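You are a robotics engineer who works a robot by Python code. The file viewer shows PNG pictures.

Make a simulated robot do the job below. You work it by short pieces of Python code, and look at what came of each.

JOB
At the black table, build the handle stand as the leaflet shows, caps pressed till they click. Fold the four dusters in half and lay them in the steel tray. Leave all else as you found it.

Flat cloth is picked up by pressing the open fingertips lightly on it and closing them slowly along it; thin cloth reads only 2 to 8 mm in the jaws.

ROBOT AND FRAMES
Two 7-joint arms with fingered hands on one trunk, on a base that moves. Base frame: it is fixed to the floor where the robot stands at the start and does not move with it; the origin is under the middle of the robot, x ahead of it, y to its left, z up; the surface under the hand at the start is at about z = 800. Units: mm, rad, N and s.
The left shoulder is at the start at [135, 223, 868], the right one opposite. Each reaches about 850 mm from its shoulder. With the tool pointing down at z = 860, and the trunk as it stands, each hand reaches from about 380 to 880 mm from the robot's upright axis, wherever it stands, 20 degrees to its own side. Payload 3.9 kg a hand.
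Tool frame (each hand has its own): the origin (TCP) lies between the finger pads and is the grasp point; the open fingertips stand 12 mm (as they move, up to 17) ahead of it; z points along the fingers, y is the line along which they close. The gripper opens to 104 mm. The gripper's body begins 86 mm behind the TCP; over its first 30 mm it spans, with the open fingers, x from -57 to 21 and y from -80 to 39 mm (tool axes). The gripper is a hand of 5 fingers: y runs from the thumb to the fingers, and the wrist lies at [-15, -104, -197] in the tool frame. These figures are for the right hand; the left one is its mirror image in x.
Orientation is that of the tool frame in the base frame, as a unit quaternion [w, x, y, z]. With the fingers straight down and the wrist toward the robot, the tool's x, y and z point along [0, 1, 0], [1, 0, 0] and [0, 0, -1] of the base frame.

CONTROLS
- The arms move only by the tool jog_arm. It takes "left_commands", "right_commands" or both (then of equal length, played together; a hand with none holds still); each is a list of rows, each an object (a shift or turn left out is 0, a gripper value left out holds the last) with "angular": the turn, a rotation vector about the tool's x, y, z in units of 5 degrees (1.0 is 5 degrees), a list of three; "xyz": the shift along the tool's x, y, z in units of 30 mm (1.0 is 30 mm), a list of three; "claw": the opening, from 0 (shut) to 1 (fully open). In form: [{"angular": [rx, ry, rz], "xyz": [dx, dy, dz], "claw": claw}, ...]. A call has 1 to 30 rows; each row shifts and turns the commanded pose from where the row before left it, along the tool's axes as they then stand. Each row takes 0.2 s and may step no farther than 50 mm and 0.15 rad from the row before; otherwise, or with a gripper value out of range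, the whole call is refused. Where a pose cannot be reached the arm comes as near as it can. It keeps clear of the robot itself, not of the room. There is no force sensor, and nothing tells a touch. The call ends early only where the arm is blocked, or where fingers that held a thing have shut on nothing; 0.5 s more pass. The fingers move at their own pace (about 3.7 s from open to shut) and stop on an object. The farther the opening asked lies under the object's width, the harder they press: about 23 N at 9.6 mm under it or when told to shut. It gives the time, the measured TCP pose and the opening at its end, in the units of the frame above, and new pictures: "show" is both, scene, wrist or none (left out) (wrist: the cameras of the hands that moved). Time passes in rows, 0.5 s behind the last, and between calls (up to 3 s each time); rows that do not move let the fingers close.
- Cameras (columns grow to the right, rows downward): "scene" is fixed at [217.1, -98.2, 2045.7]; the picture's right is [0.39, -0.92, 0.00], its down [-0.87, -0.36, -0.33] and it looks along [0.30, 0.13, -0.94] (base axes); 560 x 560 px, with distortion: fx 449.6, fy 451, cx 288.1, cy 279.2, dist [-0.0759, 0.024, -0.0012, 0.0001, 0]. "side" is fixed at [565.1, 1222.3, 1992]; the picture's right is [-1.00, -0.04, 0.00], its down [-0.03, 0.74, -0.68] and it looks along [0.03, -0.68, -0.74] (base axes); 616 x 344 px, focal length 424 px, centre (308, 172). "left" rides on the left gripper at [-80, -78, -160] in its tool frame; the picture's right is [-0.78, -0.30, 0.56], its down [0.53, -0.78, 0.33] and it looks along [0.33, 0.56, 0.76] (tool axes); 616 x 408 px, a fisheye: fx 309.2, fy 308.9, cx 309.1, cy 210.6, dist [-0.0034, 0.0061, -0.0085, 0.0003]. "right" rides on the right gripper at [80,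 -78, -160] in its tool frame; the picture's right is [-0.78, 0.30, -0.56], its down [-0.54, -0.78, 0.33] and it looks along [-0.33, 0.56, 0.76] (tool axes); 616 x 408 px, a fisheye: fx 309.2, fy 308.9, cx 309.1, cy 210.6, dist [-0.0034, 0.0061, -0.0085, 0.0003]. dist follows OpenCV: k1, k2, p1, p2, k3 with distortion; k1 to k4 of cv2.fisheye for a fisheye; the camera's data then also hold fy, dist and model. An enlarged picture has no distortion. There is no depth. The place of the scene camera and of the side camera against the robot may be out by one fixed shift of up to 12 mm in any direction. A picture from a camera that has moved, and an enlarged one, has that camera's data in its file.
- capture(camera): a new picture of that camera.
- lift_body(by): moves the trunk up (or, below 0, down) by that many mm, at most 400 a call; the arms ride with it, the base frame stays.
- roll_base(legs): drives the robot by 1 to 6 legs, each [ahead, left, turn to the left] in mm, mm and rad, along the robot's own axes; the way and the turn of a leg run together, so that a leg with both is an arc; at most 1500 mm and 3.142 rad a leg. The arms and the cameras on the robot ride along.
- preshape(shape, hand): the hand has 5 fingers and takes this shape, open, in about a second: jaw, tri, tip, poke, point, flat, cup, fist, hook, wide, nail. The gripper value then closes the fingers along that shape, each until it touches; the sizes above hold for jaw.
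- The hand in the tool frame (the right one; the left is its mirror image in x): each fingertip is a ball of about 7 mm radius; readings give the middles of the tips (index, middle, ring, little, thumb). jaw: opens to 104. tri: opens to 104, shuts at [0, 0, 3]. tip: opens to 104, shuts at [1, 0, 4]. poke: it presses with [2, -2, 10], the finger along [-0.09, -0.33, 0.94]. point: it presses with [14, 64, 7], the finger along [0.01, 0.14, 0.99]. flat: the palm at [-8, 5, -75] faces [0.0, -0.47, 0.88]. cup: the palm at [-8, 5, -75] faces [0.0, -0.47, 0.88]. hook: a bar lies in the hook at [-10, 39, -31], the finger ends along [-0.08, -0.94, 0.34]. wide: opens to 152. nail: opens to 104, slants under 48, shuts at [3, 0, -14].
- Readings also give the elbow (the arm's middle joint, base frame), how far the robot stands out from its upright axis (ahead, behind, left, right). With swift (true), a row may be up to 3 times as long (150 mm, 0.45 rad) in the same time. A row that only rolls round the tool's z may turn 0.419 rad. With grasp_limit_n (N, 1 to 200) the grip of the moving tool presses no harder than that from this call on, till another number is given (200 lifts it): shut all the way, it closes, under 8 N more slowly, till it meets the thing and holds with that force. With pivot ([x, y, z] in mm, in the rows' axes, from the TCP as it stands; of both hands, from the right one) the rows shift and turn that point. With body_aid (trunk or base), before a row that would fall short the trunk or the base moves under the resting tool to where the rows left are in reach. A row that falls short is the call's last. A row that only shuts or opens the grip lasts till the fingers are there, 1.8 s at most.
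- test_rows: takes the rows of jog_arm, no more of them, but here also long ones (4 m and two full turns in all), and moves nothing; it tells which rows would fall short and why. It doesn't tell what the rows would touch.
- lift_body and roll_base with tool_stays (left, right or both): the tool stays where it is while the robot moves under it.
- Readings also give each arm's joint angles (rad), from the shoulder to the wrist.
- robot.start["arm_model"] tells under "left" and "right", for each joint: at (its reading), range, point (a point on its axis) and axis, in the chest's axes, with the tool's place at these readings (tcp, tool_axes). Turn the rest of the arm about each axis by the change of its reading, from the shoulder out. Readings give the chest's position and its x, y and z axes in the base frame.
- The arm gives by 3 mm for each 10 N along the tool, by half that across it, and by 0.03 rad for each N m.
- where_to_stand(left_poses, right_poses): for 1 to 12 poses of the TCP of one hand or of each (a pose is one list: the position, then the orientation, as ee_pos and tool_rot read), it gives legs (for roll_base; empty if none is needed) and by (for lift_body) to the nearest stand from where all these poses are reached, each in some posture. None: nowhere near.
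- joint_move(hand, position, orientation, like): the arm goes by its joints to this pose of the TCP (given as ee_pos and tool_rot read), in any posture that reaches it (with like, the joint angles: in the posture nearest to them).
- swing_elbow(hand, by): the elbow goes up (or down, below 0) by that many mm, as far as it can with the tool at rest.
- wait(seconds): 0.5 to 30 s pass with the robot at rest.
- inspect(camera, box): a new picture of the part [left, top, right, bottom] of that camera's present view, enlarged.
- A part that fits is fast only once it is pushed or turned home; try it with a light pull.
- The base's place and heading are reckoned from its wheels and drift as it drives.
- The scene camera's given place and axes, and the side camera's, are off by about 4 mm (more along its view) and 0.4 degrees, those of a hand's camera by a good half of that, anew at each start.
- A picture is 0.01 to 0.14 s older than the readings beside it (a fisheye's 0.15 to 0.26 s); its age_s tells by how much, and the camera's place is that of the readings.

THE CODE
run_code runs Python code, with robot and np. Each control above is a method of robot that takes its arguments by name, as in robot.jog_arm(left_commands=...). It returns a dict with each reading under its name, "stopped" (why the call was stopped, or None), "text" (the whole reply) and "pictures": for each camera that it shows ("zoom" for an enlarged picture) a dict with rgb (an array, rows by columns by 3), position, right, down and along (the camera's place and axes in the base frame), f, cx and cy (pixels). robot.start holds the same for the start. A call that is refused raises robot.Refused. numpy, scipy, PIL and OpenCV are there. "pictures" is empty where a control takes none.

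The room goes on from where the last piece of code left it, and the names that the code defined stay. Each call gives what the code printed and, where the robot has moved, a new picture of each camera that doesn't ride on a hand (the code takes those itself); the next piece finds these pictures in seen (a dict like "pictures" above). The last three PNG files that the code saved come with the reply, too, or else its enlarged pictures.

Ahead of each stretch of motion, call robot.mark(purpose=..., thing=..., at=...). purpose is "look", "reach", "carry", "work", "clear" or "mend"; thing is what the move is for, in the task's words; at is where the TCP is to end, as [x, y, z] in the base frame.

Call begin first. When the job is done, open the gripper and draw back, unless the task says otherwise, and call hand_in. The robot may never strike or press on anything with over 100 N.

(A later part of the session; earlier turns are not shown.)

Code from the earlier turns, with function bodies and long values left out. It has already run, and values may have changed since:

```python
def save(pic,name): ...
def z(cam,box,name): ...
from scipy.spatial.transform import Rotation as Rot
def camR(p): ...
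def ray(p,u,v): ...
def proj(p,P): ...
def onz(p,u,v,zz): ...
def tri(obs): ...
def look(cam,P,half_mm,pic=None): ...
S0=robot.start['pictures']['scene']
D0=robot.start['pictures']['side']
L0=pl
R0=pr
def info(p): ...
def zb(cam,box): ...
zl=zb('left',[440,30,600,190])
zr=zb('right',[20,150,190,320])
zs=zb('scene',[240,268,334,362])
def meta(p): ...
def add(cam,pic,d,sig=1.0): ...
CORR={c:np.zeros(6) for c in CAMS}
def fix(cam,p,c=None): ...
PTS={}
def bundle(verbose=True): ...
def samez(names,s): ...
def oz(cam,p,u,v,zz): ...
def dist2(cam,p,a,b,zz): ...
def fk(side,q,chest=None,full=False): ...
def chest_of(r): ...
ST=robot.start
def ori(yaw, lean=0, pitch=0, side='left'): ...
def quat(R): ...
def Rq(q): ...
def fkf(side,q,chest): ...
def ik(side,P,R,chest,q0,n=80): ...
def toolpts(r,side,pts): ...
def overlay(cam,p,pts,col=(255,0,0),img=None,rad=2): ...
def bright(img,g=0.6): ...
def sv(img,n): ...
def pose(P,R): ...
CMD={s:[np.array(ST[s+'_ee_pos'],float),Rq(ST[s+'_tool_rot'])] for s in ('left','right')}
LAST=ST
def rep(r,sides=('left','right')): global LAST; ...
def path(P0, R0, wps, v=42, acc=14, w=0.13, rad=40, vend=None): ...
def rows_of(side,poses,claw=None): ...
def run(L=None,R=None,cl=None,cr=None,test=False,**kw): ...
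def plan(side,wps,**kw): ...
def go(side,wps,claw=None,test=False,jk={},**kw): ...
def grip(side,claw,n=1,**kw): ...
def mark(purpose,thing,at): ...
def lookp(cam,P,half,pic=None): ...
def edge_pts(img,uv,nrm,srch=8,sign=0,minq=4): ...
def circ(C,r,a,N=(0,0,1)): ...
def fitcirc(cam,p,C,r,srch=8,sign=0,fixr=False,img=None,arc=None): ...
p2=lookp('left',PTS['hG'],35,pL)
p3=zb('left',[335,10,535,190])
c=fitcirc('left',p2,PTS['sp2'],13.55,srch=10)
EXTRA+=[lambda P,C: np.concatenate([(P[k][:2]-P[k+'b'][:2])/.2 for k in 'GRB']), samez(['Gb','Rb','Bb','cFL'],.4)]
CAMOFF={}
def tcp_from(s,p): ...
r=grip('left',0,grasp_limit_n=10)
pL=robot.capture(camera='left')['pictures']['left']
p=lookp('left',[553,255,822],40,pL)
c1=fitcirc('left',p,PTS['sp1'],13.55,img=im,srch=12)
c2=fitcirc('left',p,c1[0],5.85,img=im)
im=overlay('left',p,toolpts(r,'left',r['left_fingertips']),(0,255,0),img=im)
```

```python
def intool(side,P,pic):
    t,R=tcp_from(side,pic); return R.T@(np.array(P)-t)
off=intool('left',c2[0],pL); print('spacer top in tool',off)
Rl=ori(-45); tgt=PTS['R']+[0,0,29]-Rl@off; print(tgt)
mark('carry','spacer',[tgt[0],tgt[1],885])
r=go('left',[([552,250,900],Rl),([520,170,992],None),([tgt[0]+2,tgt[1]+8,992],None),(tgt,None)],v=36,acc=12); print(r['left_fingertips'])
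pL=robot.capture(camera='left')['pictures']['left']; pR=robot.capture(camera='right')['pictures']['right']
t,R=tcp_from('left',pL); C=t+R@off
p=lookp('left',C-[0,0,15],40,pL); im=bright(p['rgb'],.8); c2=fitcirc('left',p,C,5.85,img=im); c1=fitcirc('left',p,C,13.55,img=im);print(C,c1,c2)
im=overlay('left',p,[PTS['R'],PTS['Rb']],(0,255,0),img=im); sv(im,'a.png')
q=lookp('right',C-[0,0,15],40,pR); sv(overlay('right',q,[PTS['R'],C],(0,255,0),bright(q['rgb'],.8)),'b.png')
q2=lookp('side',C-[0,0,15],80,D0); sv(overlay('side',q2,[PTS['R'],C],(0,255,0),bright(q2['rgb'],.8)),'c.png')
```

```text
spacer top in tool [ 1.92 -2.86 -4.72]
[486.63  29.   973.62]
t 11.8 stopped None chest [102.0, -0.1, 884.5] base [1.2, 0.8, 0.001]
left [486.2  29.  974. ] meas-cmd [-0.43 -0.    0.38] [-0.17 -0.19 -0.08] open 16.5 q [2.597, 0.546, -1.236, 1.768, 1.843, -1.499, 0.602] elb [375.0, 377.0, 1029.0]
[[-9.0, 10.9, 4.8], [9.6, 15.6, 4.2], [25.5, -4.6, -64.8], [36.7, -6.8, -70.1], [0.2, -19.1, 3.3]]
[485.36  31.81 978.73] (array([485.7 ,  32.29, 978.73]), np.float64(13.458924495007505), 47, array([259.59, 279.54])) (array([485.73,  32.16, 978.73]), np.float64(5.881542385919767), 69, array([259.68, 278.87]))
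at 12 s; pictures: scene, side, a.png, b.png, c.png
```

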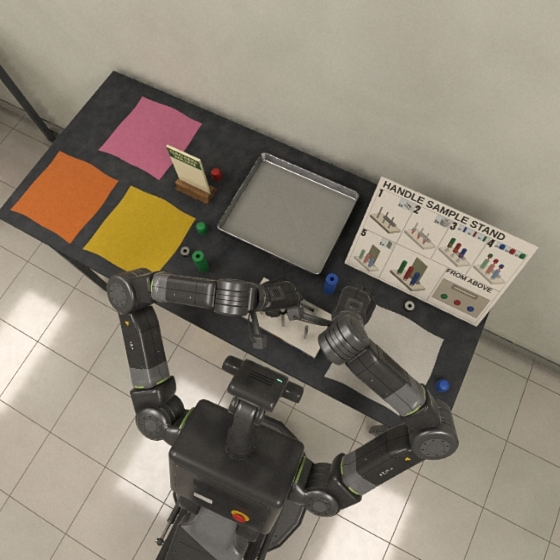

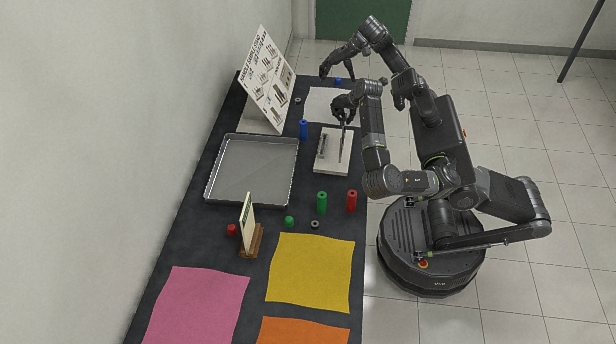

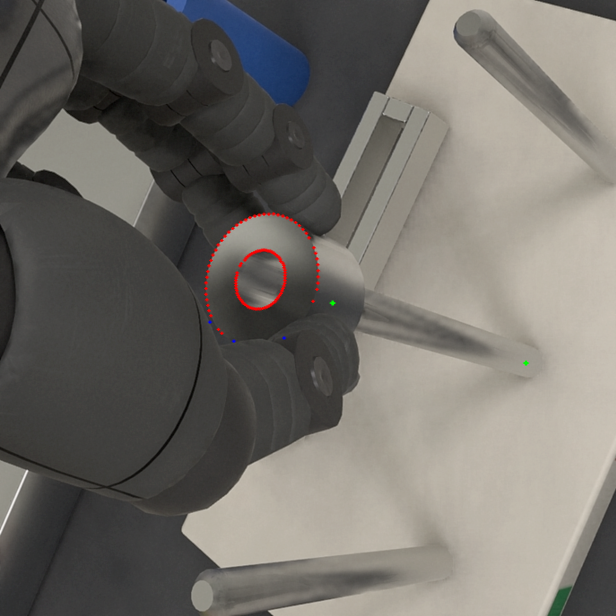

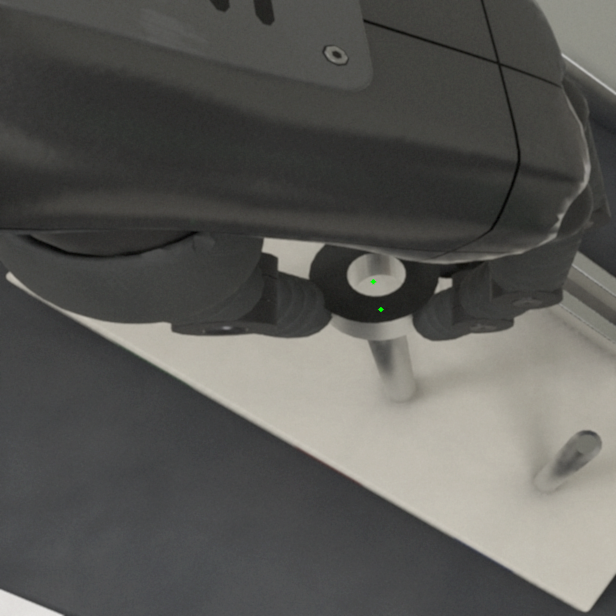

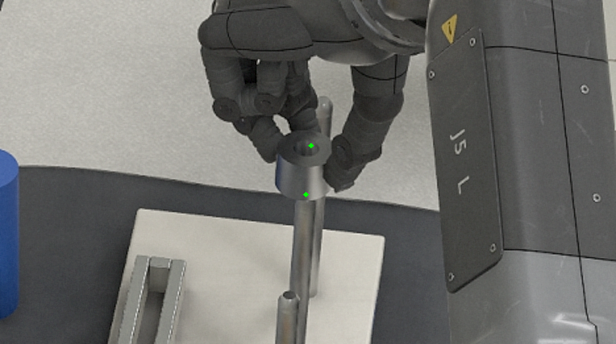

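```python
im=bright(p['rgb'],.8)
g=fitcirc('left',p,PTS['G'],3.15,srch=7,img=im); b=fitcirc('left',p,PTS['B'],3.15,srch=7,img=im); print(g,b,PTS['G'],PTS['B'])
imq=bright(q['rgb'],.8); cr=fitcirc('right',q,[486,32.8,978.7],5.85,img=imq,srch=10); print(cr)
ims=bright(q2['rgb'],.8); cs=fitcirc('side',q2,[487,33,978.7],13.55,img=ims,srch=5); print(cs)
add('left',p,dict(G=tuple(g[3]),B=tuple(b[3]),h1=tuple(c2[3]),Rb=(525,360)),1.5)
add('right',q,dict(h1=tuple(cr[3]),B=(589,443)),1.5); add('side',q2,dict(h1=tuple(cs[3]),G=(289,295.5),cBR=(138,209),cFR=(385,236)),1.2)
bundle(False)
for k in ['G','R','B','h1','cFL','sp2','hG','hR']: print(k,PTS[k])
print(CORR)
a=np.linspace(0,6.28,60)
sv(overlay('left',p,circ(PTS['h1']-[0,0,20],13.55,a),(0,255,0),im,1),'a.png'); sv(overlay('right',q,circ(PTS['h1']-[0,0,20],13.55,a),(0,255,0),imq,1),'b.png'); sv(overlay('side',q2,circ(PTS['h1']-[0,0,20],13.55,a),(0,255,0),ims,1),'c.png')
```

```text
(array([493.36, 100.72, 949.3 ]), np.float64(2.9849122400857224), 68, array([201.55, 595.26])) (array([475.75, -37.05, 949.33]), np.float64(3.0476605427731642), 53, array([467.89,  23.57])) [494.58 101.45 949.3 ] [476.98 -36.69 949.33]
(array([487.42,  32.41, 978.7 ]), np.float64(6.006761390164957), 64, array([376.43, 273.89]))
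(array([487.55,  33.83, 978.7 ]), np.float64(13.129786725806516), 33, array([305.95, 147.91]))
G [494.59 101.38 948.37]
R [486.07  32.08 948.45]
B [476.83 -37.29 948.4 ]
h1 [487.44  32.4  976.94]
cFL [466.16 153.99 822.39]
sp2 [579.91 388.62 821.62]
hG [559.26 320.47 891.19]
hR [457.57 308.48 891.14]
{'scene': array([ 1.19,  2.68,  2.87, -0.01,  0.  ,  0.  ]), 'side': array([-1.88,  1.82, -0.47,  0.  , -0.  , -0.  ]), 'left': array([-0.55, -1.73,  2.54,  0.  , -0.  , -0.  ]), 'right': array([-1.49,  0.99, -5.2 ,  0.  , -0.  ,  0.  ])}
at 12 s; pictures: a.png, b.png, c.png
```

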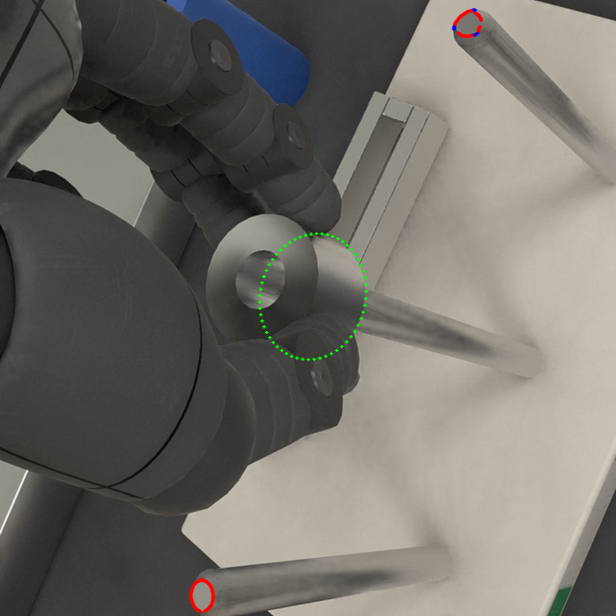

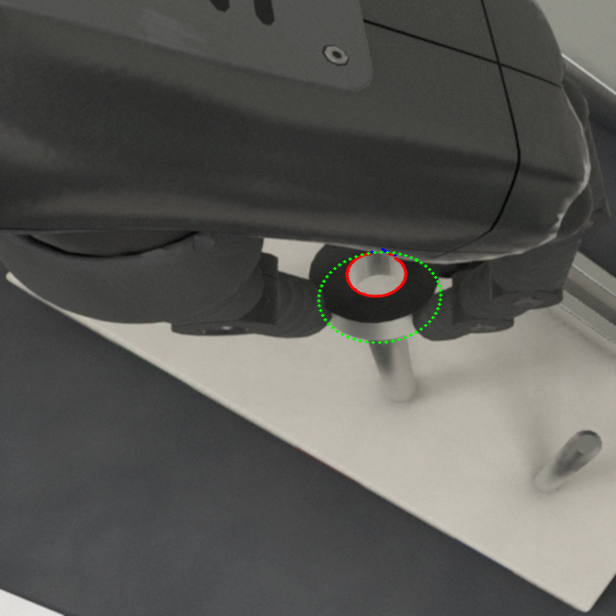

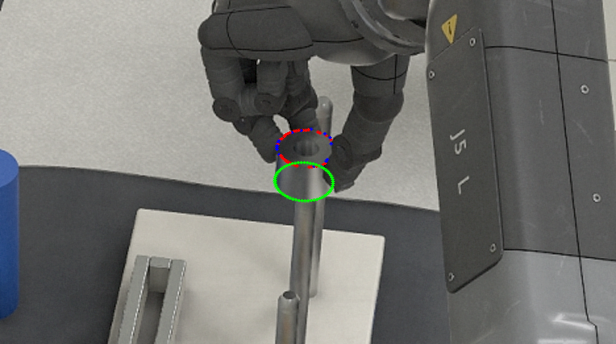

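```python
P=CMD['left'][0]+np.array([-1.2,-0.3,0])
ps=plan('left',[([P[0],P[1],970],None),([P[0],P[1],952],None)],v=6,acc=4,vend=6,rad=2)
ps+=path(*ps[-1],[([P[0],P[1],883],None)],v=20,acc=10)
r=run(L=ps); print(r['left_fingertips'])
pL=robot.capture(camera='left')['pictures']['left']
t,R=tcp_from('left',pL); C=t+R@off
p=lookp('left',C+[0,0,10],60,pL); sv(bright(p['rgb'],.8),'a.png')
q2=lookp('side',C+[0,0,15],90,D0); sv(bright(q2['rgb'],.8),'c.png')
```

```text
t 14.0 stopped None chest [101.5, 0.0, 885.2] base [1.2, 0.8, 0.001]
left [485.3  28.6 882.8] meas-cmd [-0.13 -0.1  -0.2 ] [-0.17 -0.19 -0.08] open 16.5 q [2.456, 0.627, -1.312, 2.014, 1.695, -1.356, 0.71] elb [384.0, 400.0, 987.0]
[[-9.0, 10.9, 4.8], [9.6, 15.6, 4.2], [25.5, -4.6, -64.8], [36.7, -6.8, -70.1], [0.2, -19.1, 3.3]]
at 14 s; pictures: scene, side, a.png, c.png
```

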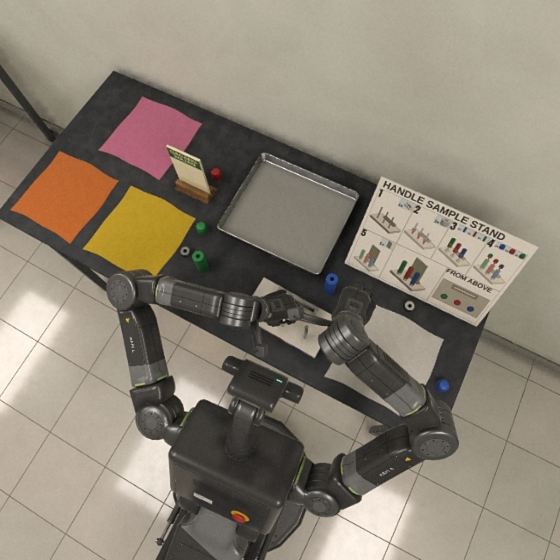

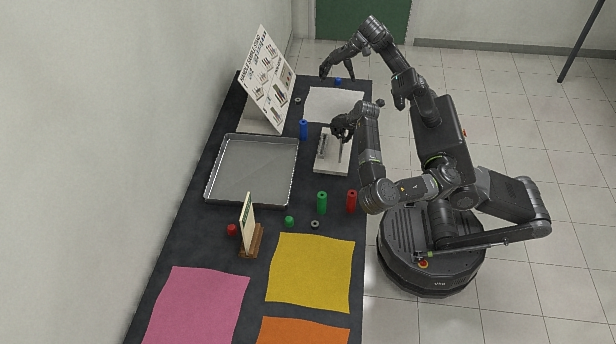

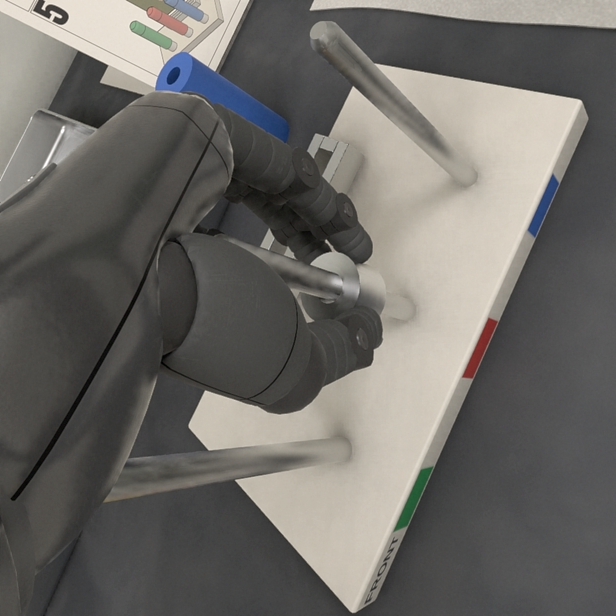

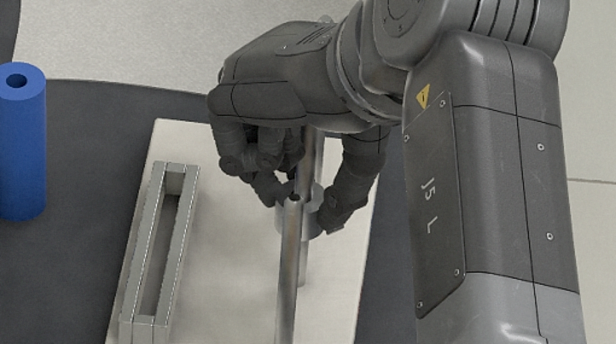

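```python
P=CMD['left'][0].copy(); mark('clear','spacer',[P[0],P[1],975])
r=grip('left',46)
S2=np.array([579.9,388.7,817])
ps=plan('left',[([P[0],P[1],985],None),([S2[0]-8,S2[1]-20,975],None),([S2[0],S2[1],900],None),(S2,None)],v=40,acc=13,rad=22)
print(np.array([x[0] for x in ps]).round(0).tolist())
mark('reach','spacer',S2)
r=run(L=ps,cl=46)
pL=robot.capture(camera='left')['pictures']['left']
p=lookp('left',PTS['sp2'],45,pL); im=bright(p['rgb'],.8); c2=fitcirc('left',p,PTS['sp2'],5.85,img=im); print(c2,intool('left',c2[0],pL)); sv(im,'a.png')
q=zb('scene',[240,268,334,362]); sv(overlay('scene',q,[PTS[k] for k in ['G','R','B','cFL','cFR','cBL']]),'b.png')
```

```text
t 15.8 stopped None chest [101.7, 0.0, 885.2] base [1.2, 0.8, 0.001]
left [485.4  28.6 883. ] meas-cmd [-0.03 -0.1   0.  ] [-0.17 -0.19 -0.08] open 45.9 q [2.456, 0.627, -1.312, 2.012, 1.695, -1.356, 0.709] elb [384.0, 400.0, 988.0]
[[485.0, 29.0, 896.0], [485.0, 29.0, 921.0], [485.0, 29.0, 958.0], [489.0, 41.0, 983.0], [498.0, 78.0, 984.0], [507.0, 115.0, 982.0], [517.0, 152.0, 981.0], [526.0, 190.0, 980.0], [536.0, 227.0, 979.0], [545.0, 265.0, 978.0], [555.0, 302.0, 977.0], [564.0, 340.0, 976.0], [572.0, 369.0, 965.0], [577.0, 381.0, 930.0], [580.0, 388.0, 892.0], [580.0, 389.0, 855.0], [580.0, 389.0, 830.0], [580.0, 389.0, 817.0]]
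t 19.9 stopped None chest [102.3, 1.2, 883.5] base [1.2, 0.8, 0.001]
left [580.9 389.5 816. ] meas-cmd [ 1.   0.8 -1. ] [ 0.04 -0.11 -0.08] open 45.9 q [2.147, 1.278, -1.237, 1.553, 1.892, -1.429, -0.454] elb [246.0, 531.0, 886.0]
(array([578.43, 389.14, 821.62]), np.float64(5.825584197016936), 72, array([311.1 , 293.44])) [-1.75 -1.85 -5.73]
at 20 s; pictures: scene, side, a.png, b.png
```

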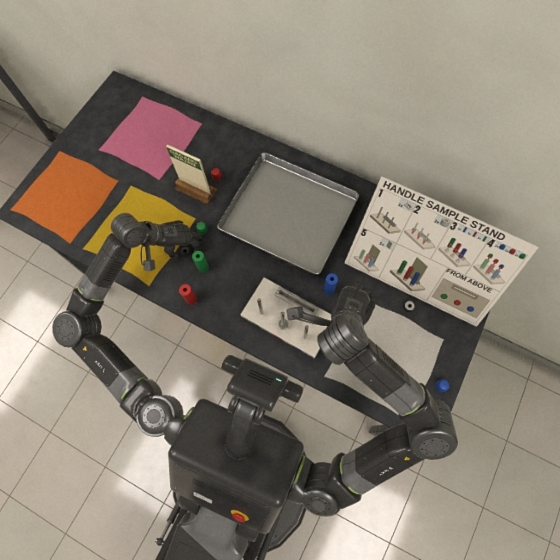

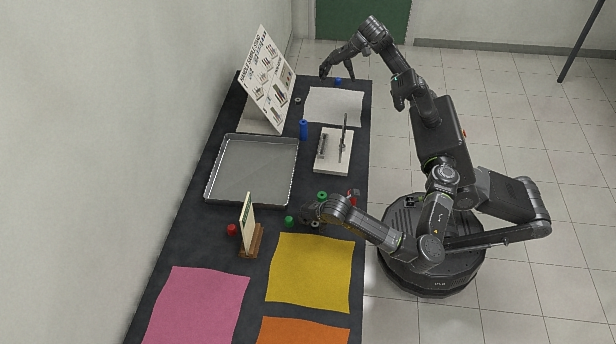

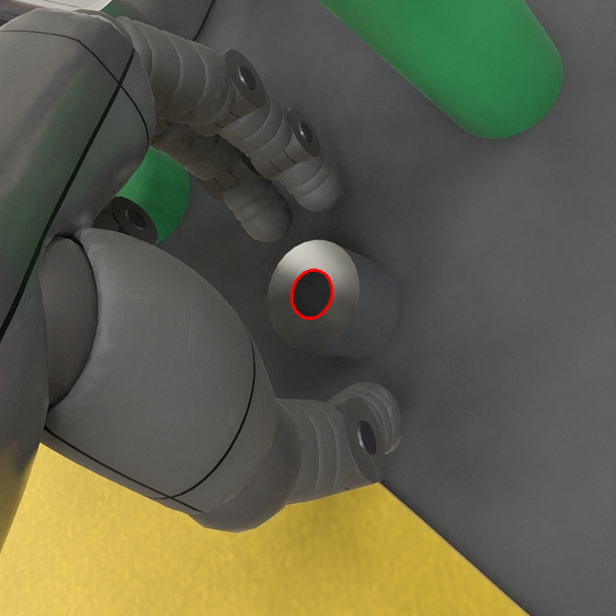

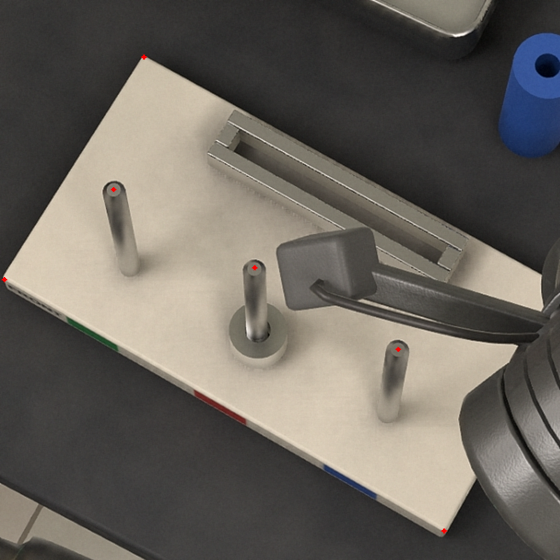

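```python
r=grip('left',0,grasp_limit_n=10); print(r['left_fingertips'])
pL=robot.capture(camera='left')['pictures']['left']
p=lookp('left',PTS['sp2'],40,pL); c2=fitcirc('left',p,PTS['sp2']+[-1,2,-1],5.85,srch=12); off=intool('left',c2[0],pL); print(c2,off)
assert 12<r['left_opening']<27
tgt=PTS['G']+[0,0,29]-Rl@off; mark('carry','spacer',[tgt[0],tgt[1],883])
P=CMD['left'][0]
r=go('left',[([P[0],P[1],945],None),([540,250,985],None),([tgt[0]+2,tgt[1]+8,992],None),(tgt,None)],v=38,acc=12,rad=30); print(r['left_fingertips'])
pL=robot.capture(camera='left')['pictures']['left']; pR=robot.capture(camera='right')['pictures']['right']
t,R=tcp_from('left',pL); C=t+R@off
p=lookp('left',C-[0,0,15],42,pL); im=bright(p['rgb'],.8); c2=fitcirc('left',p,C,5.85,img=im); print(C,c2)
g=fitcirc('left',p,PTS['R'],3.05,srch=9,img=im); print(g,PTS['R'])
im=overlay('left',p,[PTS['G'],PTS['Gb']],(0,255,0),img=im); sv(im,'a.png')
q=lookp('right',C-[0,0,15],40,pR); sv(overlay('right',q,[PTS['G'],C],(0,255,0),bright(q['rgb'],.8)),'b.png')
q2=lookp('side',C-[0,0,15],80,D0); sv(overlay('side',q2,[PTS['G'],C],(0,255,0),bright(q2['rgb'],.8)),'c.png')
```

```text
t 22.5 stopped None chest [102.3, 1.2, 883.4] base [1.2, 0.8, 0.001]
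left [580.5 389.3 816.4] meas-cmd [ 0.6  0.6 -0.6] [-0.11 -0.04 -0.08] open 17.8 q [2.147, 1.278, -1.236, 1.555, 1.892, -1.431, -0.452] elb [246.0, 531.0, 886.0]
[[-8.8, 14.3, 4.6], [9.0, 14.4, 3.7], [24.5, -5.9, -63.7], [36.4, -5.3, -68.8], [0.5, -19.1, 3.1]]
(array([578.38, 390.  , 820.62]), np.float64(5.907886242650567), 72, array([312.33, 303.26])) [-0.71 -2.37 -4.32]
t 26.6 stopped None chest [101.8, 0.3, 884.8] base [1.2, 0.8, 0.001]
left [496.9 100.4 973.4] meas-cmd [0.14 0.19 0.35] [-0.17 -0.19  0.03] open 15.8 q [2.559, 0.723, -1.204, 1.792, 1.883, -1.545, 0.457] elb [354.0, 426.0, 1004.0]
[[-10.3, 13.7, 3.7], [9.0, 13.6, 4.1], [25.4, -4.2, -65.5], [37.0, -5.5, -69.5], [-0.5, -19.6, 3.5]]
[494.76 100.91 977.55] (array([494.29, 100.29, 977.55]), np.float64(5.884046915486796), 65, array([265.94, 274.49]))
(array([486.28,  31.48, 948.45]), np.float64(3.440230355898975), 38, array([453.38,  33.03])) [486.07  32.08 948.45]
at 27 s; pictures: scene, side, a.png, b.png, c.png
```

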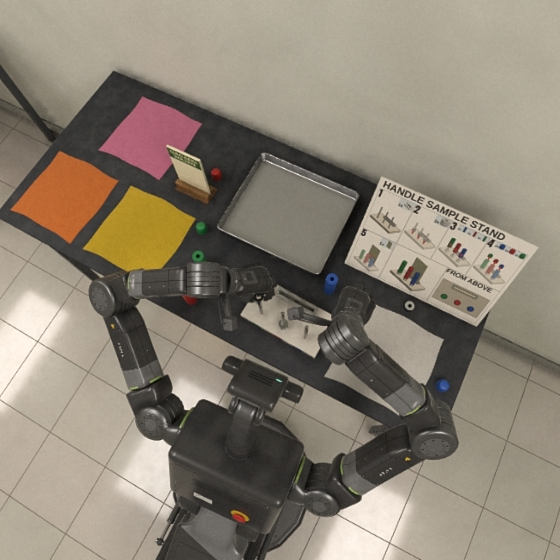

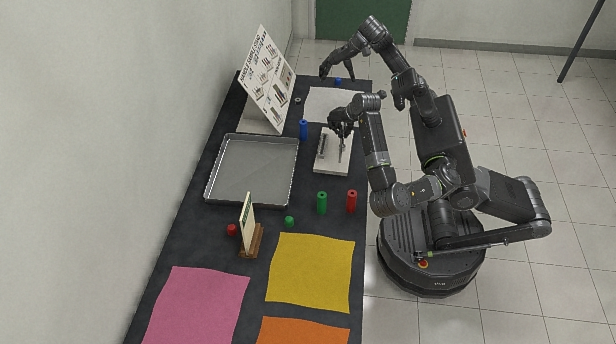

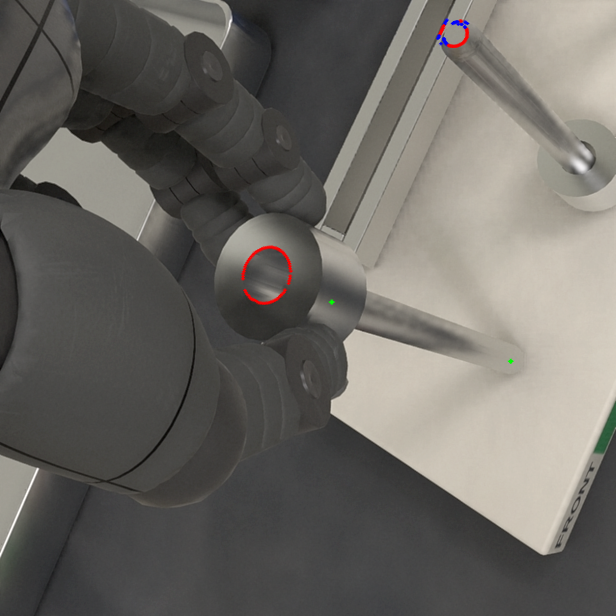

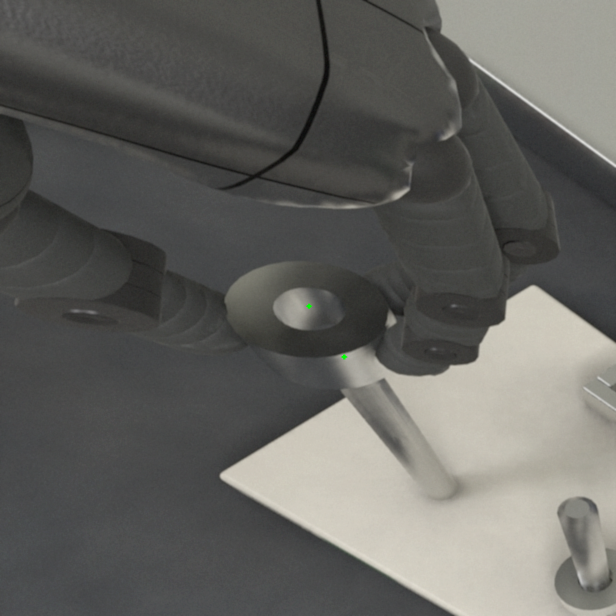

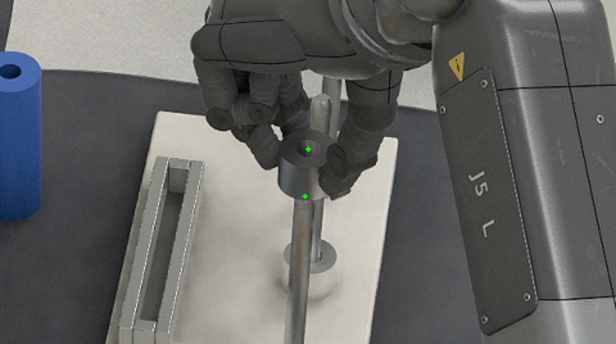

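```python
def thread(side,dxy,z1,z2,z3):
    P=CMD[side][0]+np.array([*dxy,0])
    ps=plan(side,[([P[0],P[1],z1],None),([P[0],P[1],z2],None)],v=6,acc=4,vend=6,rad=2)
    ps+=path(*ps[-1],[([P[0],P[1],z3],None)],v=20,acc=10)
    return run(**{'L' if side=='left' else 'R':ps})
r=thread('left',(-0.1,0.6),970,952,883); print(r['left_fingertips'])
pL=robot.capture(camera='left')['pictures']['left']
p=lookp('left',CMD['left'][0]+[0,0,10],60,pL); sv(bright(p['rgb'],.8),'a.png')
```

```text
t 28.8 stopped None chest [102.1, 0.4, 884.2] base [1.2, 0.8, 0.001]
left [497.1 101.3 882.9] meas-cmd [ 0.44  0.49 -0.1 ] [-0.02 -0.26 -0.08] open 15.8 q [2.416, 0.831, -1.271, 2.032, 1.761, -1.388, 0.522] elb [350.0, 452.0, 961.0]
[[-10.3, 13.7, 3.7], [7.7, 12.9, 3.7], [25.4, -4.2, -65.5], [37.0, -5.5, -69.5], [-1.3, -19.8, 3.8]]
at 29 s; pictures: scene, side, a.png
```

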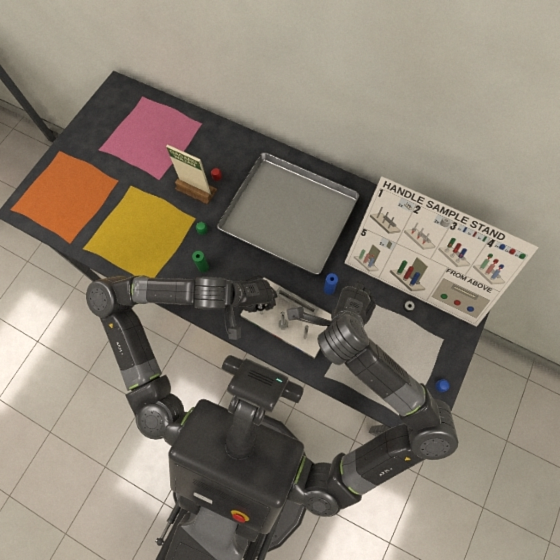

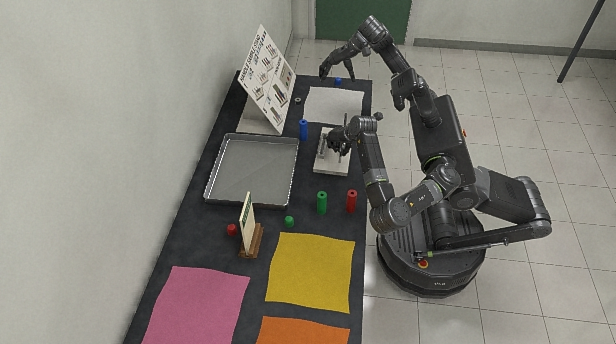

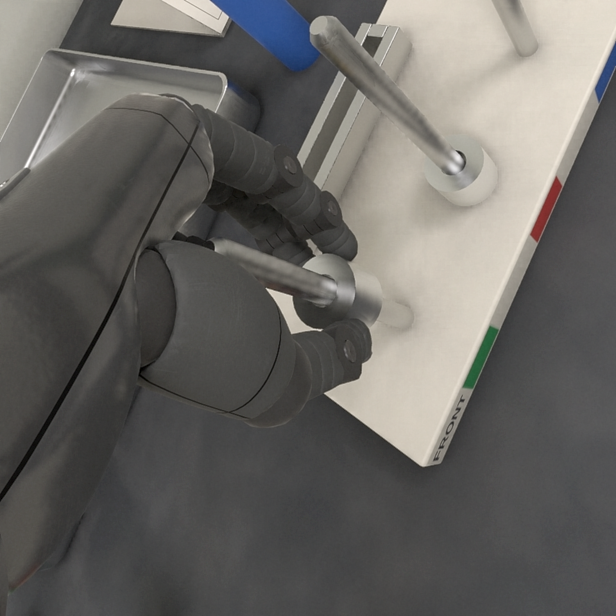

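```python
P=CMD['left'][0].copy(); mark('clear','spacer',[P[0],P[1],975])
r=grip('left',50)
HR=np.array([457.3,308.6,877])
mark('reach','red handle',HR)
r=go('left',[([P[0],P[1],985],None),([HR[0]+3,HR[1]-15,965],None),([HR[0],HR[1],915],None),(HR,None)],claw=50,v=38,acc=13,rad=20)
mark('reach','spacer',[677,-276,817])
r=robot.preshape(shape='tri',hand='right')
Rr=ori(-60,side='right')
wp=[([655,-262,930],Rr),([676,-276,862],None)]
go('right',wp,claw=44,v=34,test=True)
```

```text
t 30.8 stopped None chest [102.1, 0.3, 884.2] base [1.2, 0.8, 0.001]
left [497.2 101.2 882.8] meas-cmd [ 0.54  0.39 -0.2 ] [-0.17 -0.19 -0.08] open 49.8 q [2.416, 0.831, -1.271, 2.032, 1.761, -1.388, 0.522] elb [350.0, 452.0, 961.0]
t 34.4 stopped None chest [101.3, 1.1, 884.7] base [1.2, 0.8, 0.001]
left [457.9 308.7 876.4] meas-cmd [ 0.6  0.1 -0.6] [-0.17 -0.19 -0.08] open 49.8 q [2.309, 1.41, -1.129, 2.014, 1.997, -1.532, -0.037] elb [200.0, 544.0, 896.0]
every row is in reach
right fingertips at the last pose, as now bent (base frame): [[712.0, -322.0, 860.0], [697.0, -332.0, 859.0], [650.0, -283.0, 916.0], [639.0, -287.0, 920.0], [646.0, -226.0, 861.0]] rows 12
at 35 s; pictures: scene, side
```

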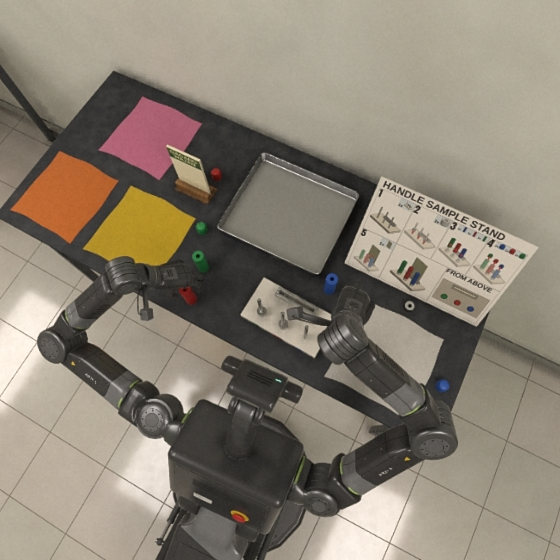

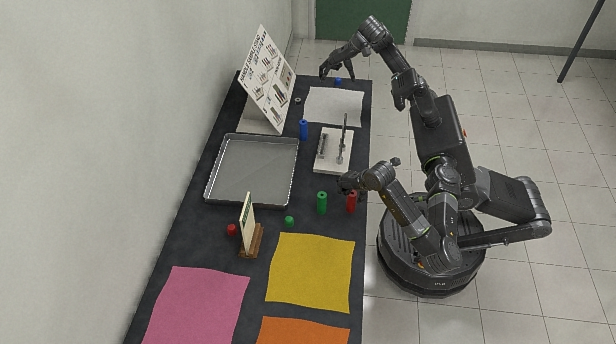

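```python
r=go('right',wp,claw=44,v=34); print(r['right_fingertips'])
pR=robot.capture(camera='right')['pictures']['right']; save(pR,'b.png')
p=lookp('right',PTS['sp3']+[0,0,10],50,pR); im=bright(p['rgb'],.8); c2=fitcirc('right',p,PTS['sp3'],5.85,img=im,srch=12); c1=fitcirc('right',p,c2[0],13.55,img=im); print(c2,c1,PTS['sp3'])
im=overlay('right',p,toolpts(r,'right',r['right_fingertips']),(0,255,0),img=im); sv(im,'a.png')
```

```text
t 38.9 stopped None chest [101.7, 0.7, 884.9] base [1.2, 0.8, 0.001]
right [ 675.9 -276.6  863.2] meas-cmd [-0.1 -0.6  1.2] [ 0.06 -0.22  0.16] open 44.6 q [2.559, 0.593, -1.796, 1.384, -1.813, 1.841, -1.464] elb [381.0, -390.0, 1007.0]
[[8.9, 28.8, 4.4], [-9.4, 28.9, 4.0], [-25.1, -6.8, -55.1], [-35.8, -8.1, -62.1], [0.5, -29.9, 2.4]]
(array([ 677.85, -277.72,  821.62]), np.float64(5.746744643185954), 72, array([304.73, 285.9 ])) (array([ 677.79, -277.74,  821.62]), np.float64(13.505122286465854), 72, array([304.9 , 286.03])) [ 676.17 -276.55  821.62]
at 39 s; pictures: scene, side, b.png, a.png
```

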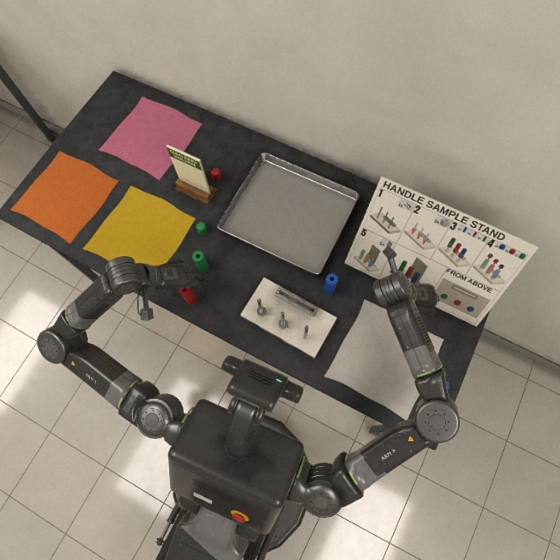

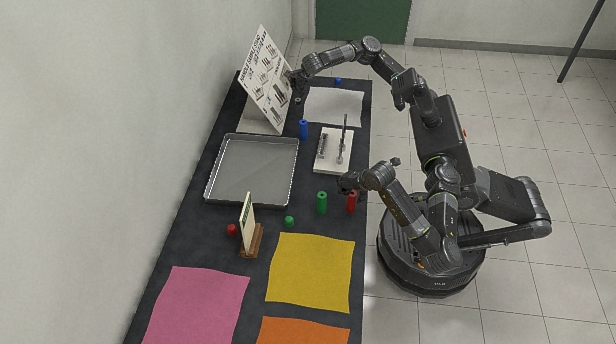

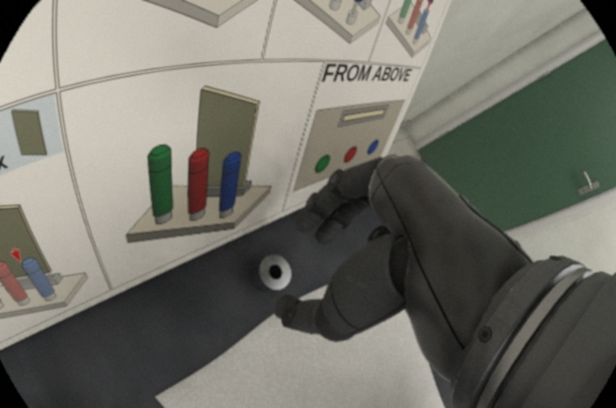

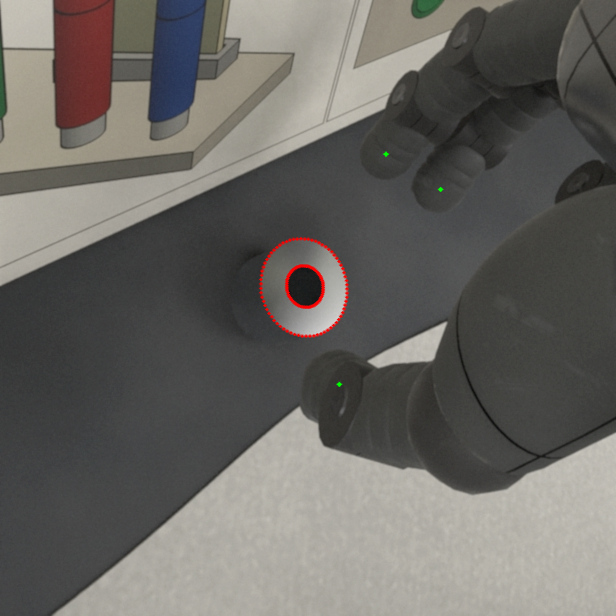

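```python
add('right',p,dict(sp3=tuple(c2[3])),1.5)
CMD['right'][0]=CMD['right'][0]+np.array([-0.1,-0.4,0.9])
r=go('right',[([677.9,-277.8,817],None)],v=22,acc=9)
r=grip('right',0,grasp_limit_n=10); print(r['right_fingertips'])
pR=robot.capture(camera='right')['pictures']['right']
p=lookp('right',PTS['sp3'],40,pR); im=bright(p['rgb'],.8); c2=fitcirc('right',p,[677,-276.5,820.8],5.85,srch=12,img=im); off=intool('right',c2[0],pR); print(c2,off); sv(im,'a.png')
Rr=ori(30,side='right'); tgt=PTS['B']+[0,0,29]-Rr@off
P=CMD['right'][0]
wp=[([P[0]-6,P[1],880],None),([600,-215,975],ori(-25,side='right')),([tgt[0]+4,tgt[1]-8,994],Rr),(tgt,None)]
go('right',wp,v=38,acc=12,rad=30,test=True)
```

```text
t 40.0 stopped None chest [101.7, 0.7, 884.9] base [1.2, 0.8, 0.001]
right [ 677.4 -277.6  817.2] meas-cmd [-0.5  0.2  0.2] [-0.05 -0.25  0.16] open 44.6 q [2.491, 0.625, -1.815, 1.459, -1.848, 1.791, -1.391] elb [385.0, -399.0, 987.0]
t 42.0 stopped None chest [101.8, 0.7, 884.9] base [1.2, 0.8, 0.001]
right [ 677.6 -277.7  817.4] meas-cmd [-0.3  0.1  0.4] [ 0.06 -0.22  0.16] open 20.8 q [2.491, 0.625, -1.815, 1.459, -1.848, 1.791, -1.393] elb [385.0, -399.0, 987.0]
[[9.8, 17.1, 3.7], [-8.2, 15.9, 3.8], [-25.0, -6.7, -59.3], [-36.2, -7.0, -66.2], [0.5, -17.3, 2.6]]
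(array([ 679.02, -278.23,  820.8 ]), np.float64(5.842125099946255), 72, array([303.67, 279.41])) [ 0.54  1.15 -3.23]
every row is in reach
right fingertips at the last pose, as now bent (base frame): [[485.0, -22.0, 970.0], [494.0, -39.0, 971.0], [481.0, -64.0, 1034.0], [486.0, -74.0, 1040.0], [460.0, -47.0, 971.0]] rows 17
at 42 s; pictures: scene, side, a.png
```

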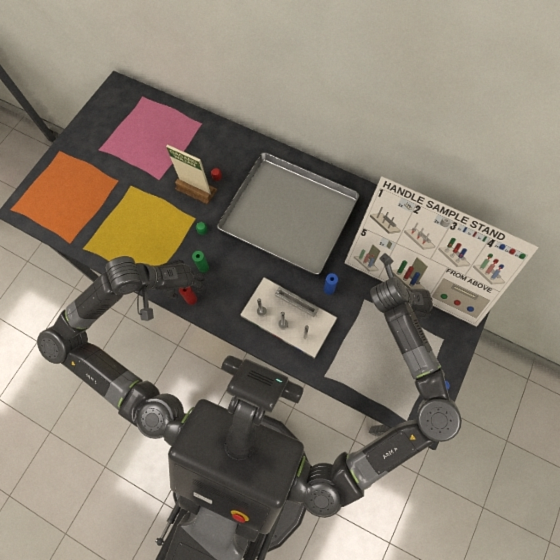

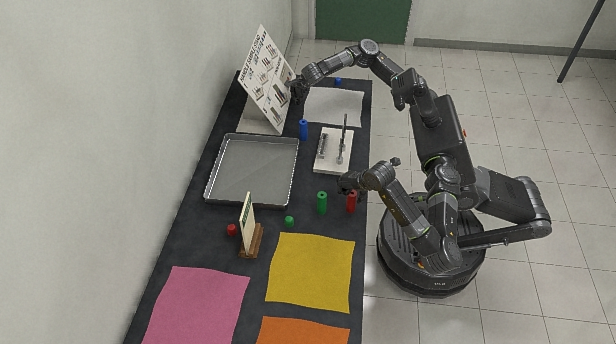

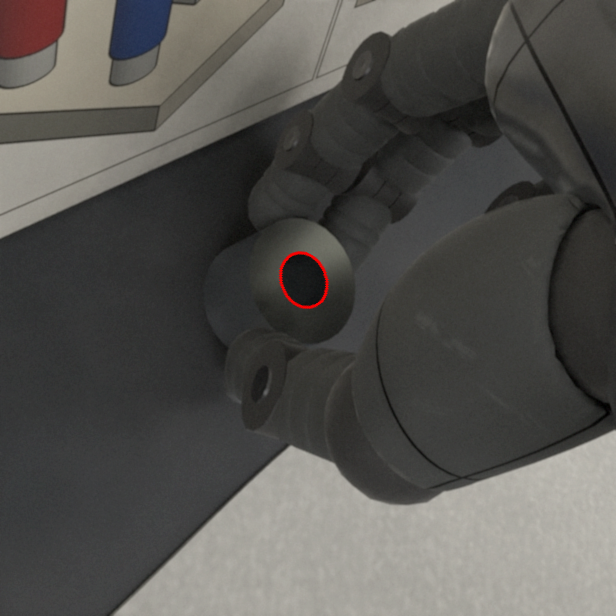

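```python
mark('carry','spacer',[tgt[0],tgt[1],883])
r=go('right',wp,v=38,acc=12,rad=30); print(r['right_fingertips'])
pL=robot.capture(camera='left')['pictures']['left']; pR=robot.capture(camera='right')['pictures']['right']
t,R=tcp_from('right',pR); C=t+R@off
p=lookp('right',C-[0,0,15],50,pR); im=bright(p['rgb'],.8); c2=fitcirc('right',p,C,5.85,img=im); print(C,c2)
g=fitcirc('right',p,PTS['R'],3.05,srch=7,img=im); print(g,PTS['R'])
im=overlay('right',p,[PTS['B'],PTS['Bb']],(0,255,0),img=im); sv(im,'a.png')
q=lookp('left',C-[0,0,15],40,pL); sv(overlay('left',q,[PTS['B'],C],(0,255,0),bright(q['rgb'],.8)),'b.png')
q2=lookp('side',C-[0,0,15],80,D0); sv(overlay('side',q2,[PTS['B'],C],(0,255,0),bright(q2['rgb'],.8)),'c.png')
```

```text
t 46.0 stopped None chest [101.8, 1.1, 883.8] base [1.2, 0.8, 0.001]
right [474.9 -38.3 974. ] meas-cmd [-1.2   0.04 -0.17] [ 0.1  -0.06  0.1 ] open 20.5 q [2.697, 0.559, -1.302, 1.84, -1.337, 1.552, -2.251] elb [358.0, -380.0, 1049.0]
[[9.8, 17.1, 3.7], [-8.2, 15.9, 3.8], [-24.7, -4.0, -66.2], [-36.5, -4.4, -72.0], [0.5, -17.3, 2.6]]
[475.59 -37.49 977.35] (array([475.21, -37.18, 977.35]), np.float64(5.851194356469763), 64, array([343.76, 278.87]))
(array([485.56,  31.93, 948.45]), np.float64(2.9928937036845435), 70, array([187.87,  79.09])) [486.07  32.08 948.45]
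Traceback (most recent call last):
  File "code31", line 9, in <module>
    q=lookp('left',C-[0,0,15],40,pL); sv(overlay('left',q,[PTS['B'],C],(0,255,0),bright(q['rgb'],.8)),'b.png')
  File "code17", line 7, in lookp
    return look(cam,P,half,fix(cam,pic))
  File "code4", line 46, in look
    return robot.inspect(camera=cam,box=[int(round(b)) for b in box])['pictures']['zoom']
           ~~~~~~~~~~~~~^^^^^^^^^^^^^^^^^^^^^^^^^^^^^^^^^^^^^^^^^^^^^
Refused: -69 is not a number from 0 to 408
at 46 s; pictures: scene, side, a.png
```

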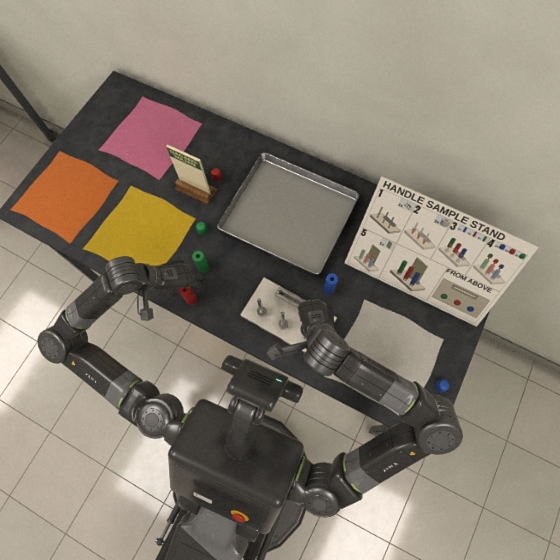

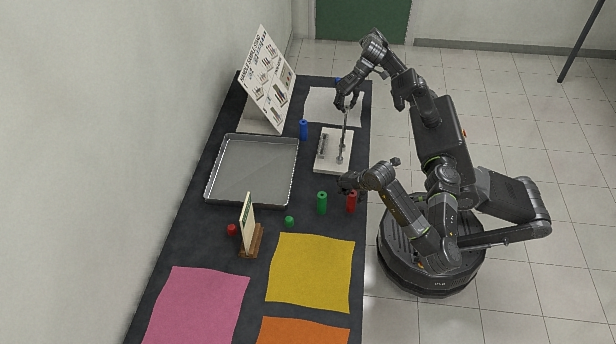

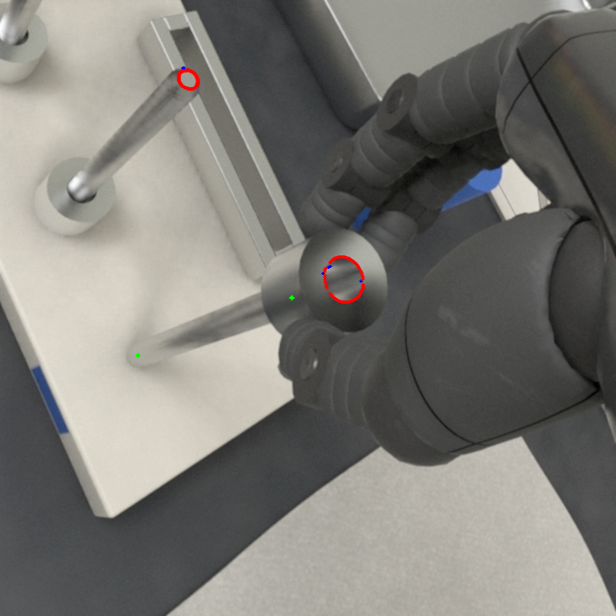

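```python
add('right',p,dict(R=tuple(g[3])),1.5)
r=thread('right',(1.1,-0.25),970,952,883); print(r['right_fingertips'])
pR=robot.capture(camera='right')['pictures']['right']
p=lookp('right',CMD['right'][0]+[0,0,10],60,pR); sv(bright(p['rgb'],.8),'a.png')
q=lookp('scene',PTS['hB'],60,S0); im=q['rgb'].copy(); print(fitcirc('scene',q,PTS['hB'],15.9,img=im),PTS['hB']); sv(im,'b.png')
```

```text
t 48.9 stopped None chest [101.3, 1.1, 884.8] base [1.2, 0.8, 0.001]
right [476.5 -38.7 883.2] meas-cmd [-0.7  -0.11  0.2 ] [ 0.1  -0.06  0.1 ] open 18.8 q [2.562, 0.628, -1.382, 2.082, -1.492, 1.421, -2.119] elb [371.0, -400.0, 1011.0]
[[9.2, 17.5, 4.1], [-9.9, 15.8, 2.3], [-24.7, -4.0, -66.2], [-36.5, -4.4, -72.0], [1.1, -17.0, 3.4]]
(array([640.12, -47.23, 891.2 ]), np.float64(15.888879996836057), 69, array([279.13, 278.31])) [640.06 -47.33 891.2 ]
at 49 s; pictures: scene, side, a.png, b.png
```

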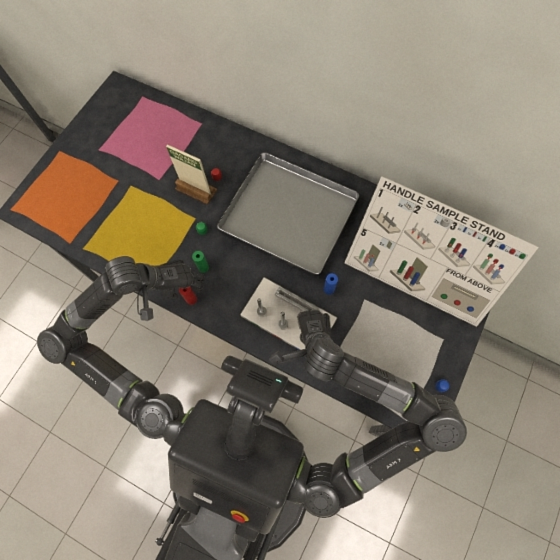

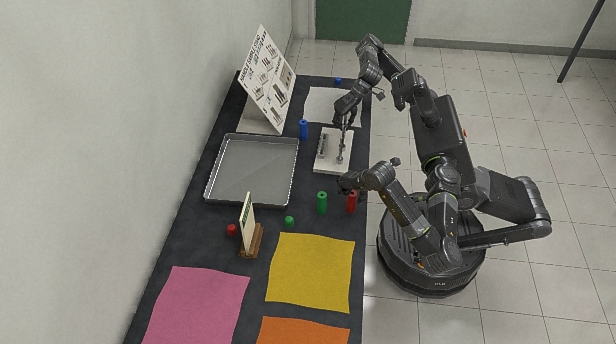

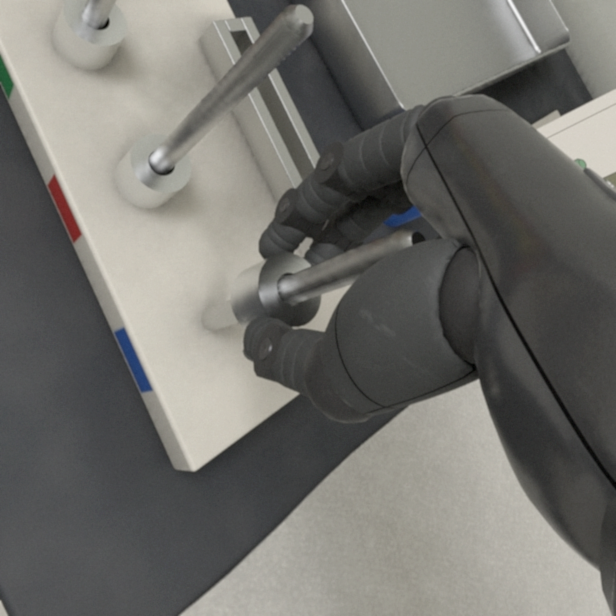

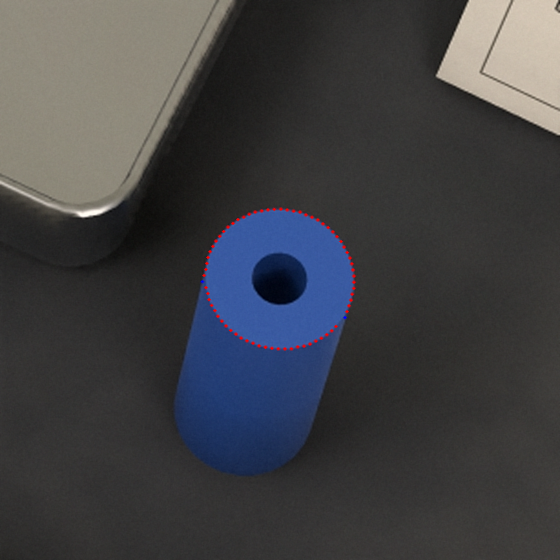

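```python
P=CMD['right'][0].copy(); mark('clear','spacer',[P[0],P[1],975])
r=grip('right',52)
HB=np.array([640.6,-47.4,878]); mark('reach','blue handle',HB)
r=go('right',[([P[0],P[1],988],None),([HB[0]-15,HB[1],968],None),([HB[0],HB[1],915],None),(HB,None)],claw=52,v=38,acc=13,rad=20)
pR=robot.capture(camera='right')['pictures']['right']
p=lookp('right',PTS['hB']-[0,0,25],60,pR); im=bright(p['rgb'],.8); c2=fitcirc('right',p,PTS['hB'],5.9,img=im,srch=10); print(c2,intool('right',c2[0],pR)); sv(im,'a.png')
q=zb('scene',[240,268,334,362]); sv(overlay('scene',q,[PTS[k] for k in ['G','R','B','cFL','cFR','cBL']]),'b.png')
```

```text
t 50.9 stopped None chest [101.3, 1.0, 884.8] base [1.2, 0.8, 0.001]
right [476.8 -38.9 883.1] meas-cmd [-0.4  -0.31  0.1 ] [ 0.1  -0.06  0.1 ] open 51.5 q [2.56, 0.63, -1.382, 2.082, -1.492, 1.421, -2.121] elb [371.0, -400.0, 1011.0]
t 53.9 stopped None chest [102.0, 1.1, 884.3] base [1.2, 0.8, 0.001]
right [640.6 -48.  878.3] meas-cmd [ 0.  -0.6  0.3] [ 0.1  -0.06 -0.  ] open 51.5 q [2.424, 0.503, -1.468, 1.538, -1.573, 1.312, -2.567] elb [408.0, -363.0, 983.0]
(array([640.15, -47.68, 891.2 ]), np.float64(5.751971325174758), 72, array([360.13, 271.6 ])) [  0.75  -0.01 -12.73]
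at 54 s; pictures: scene, side, a.png, b.png
```

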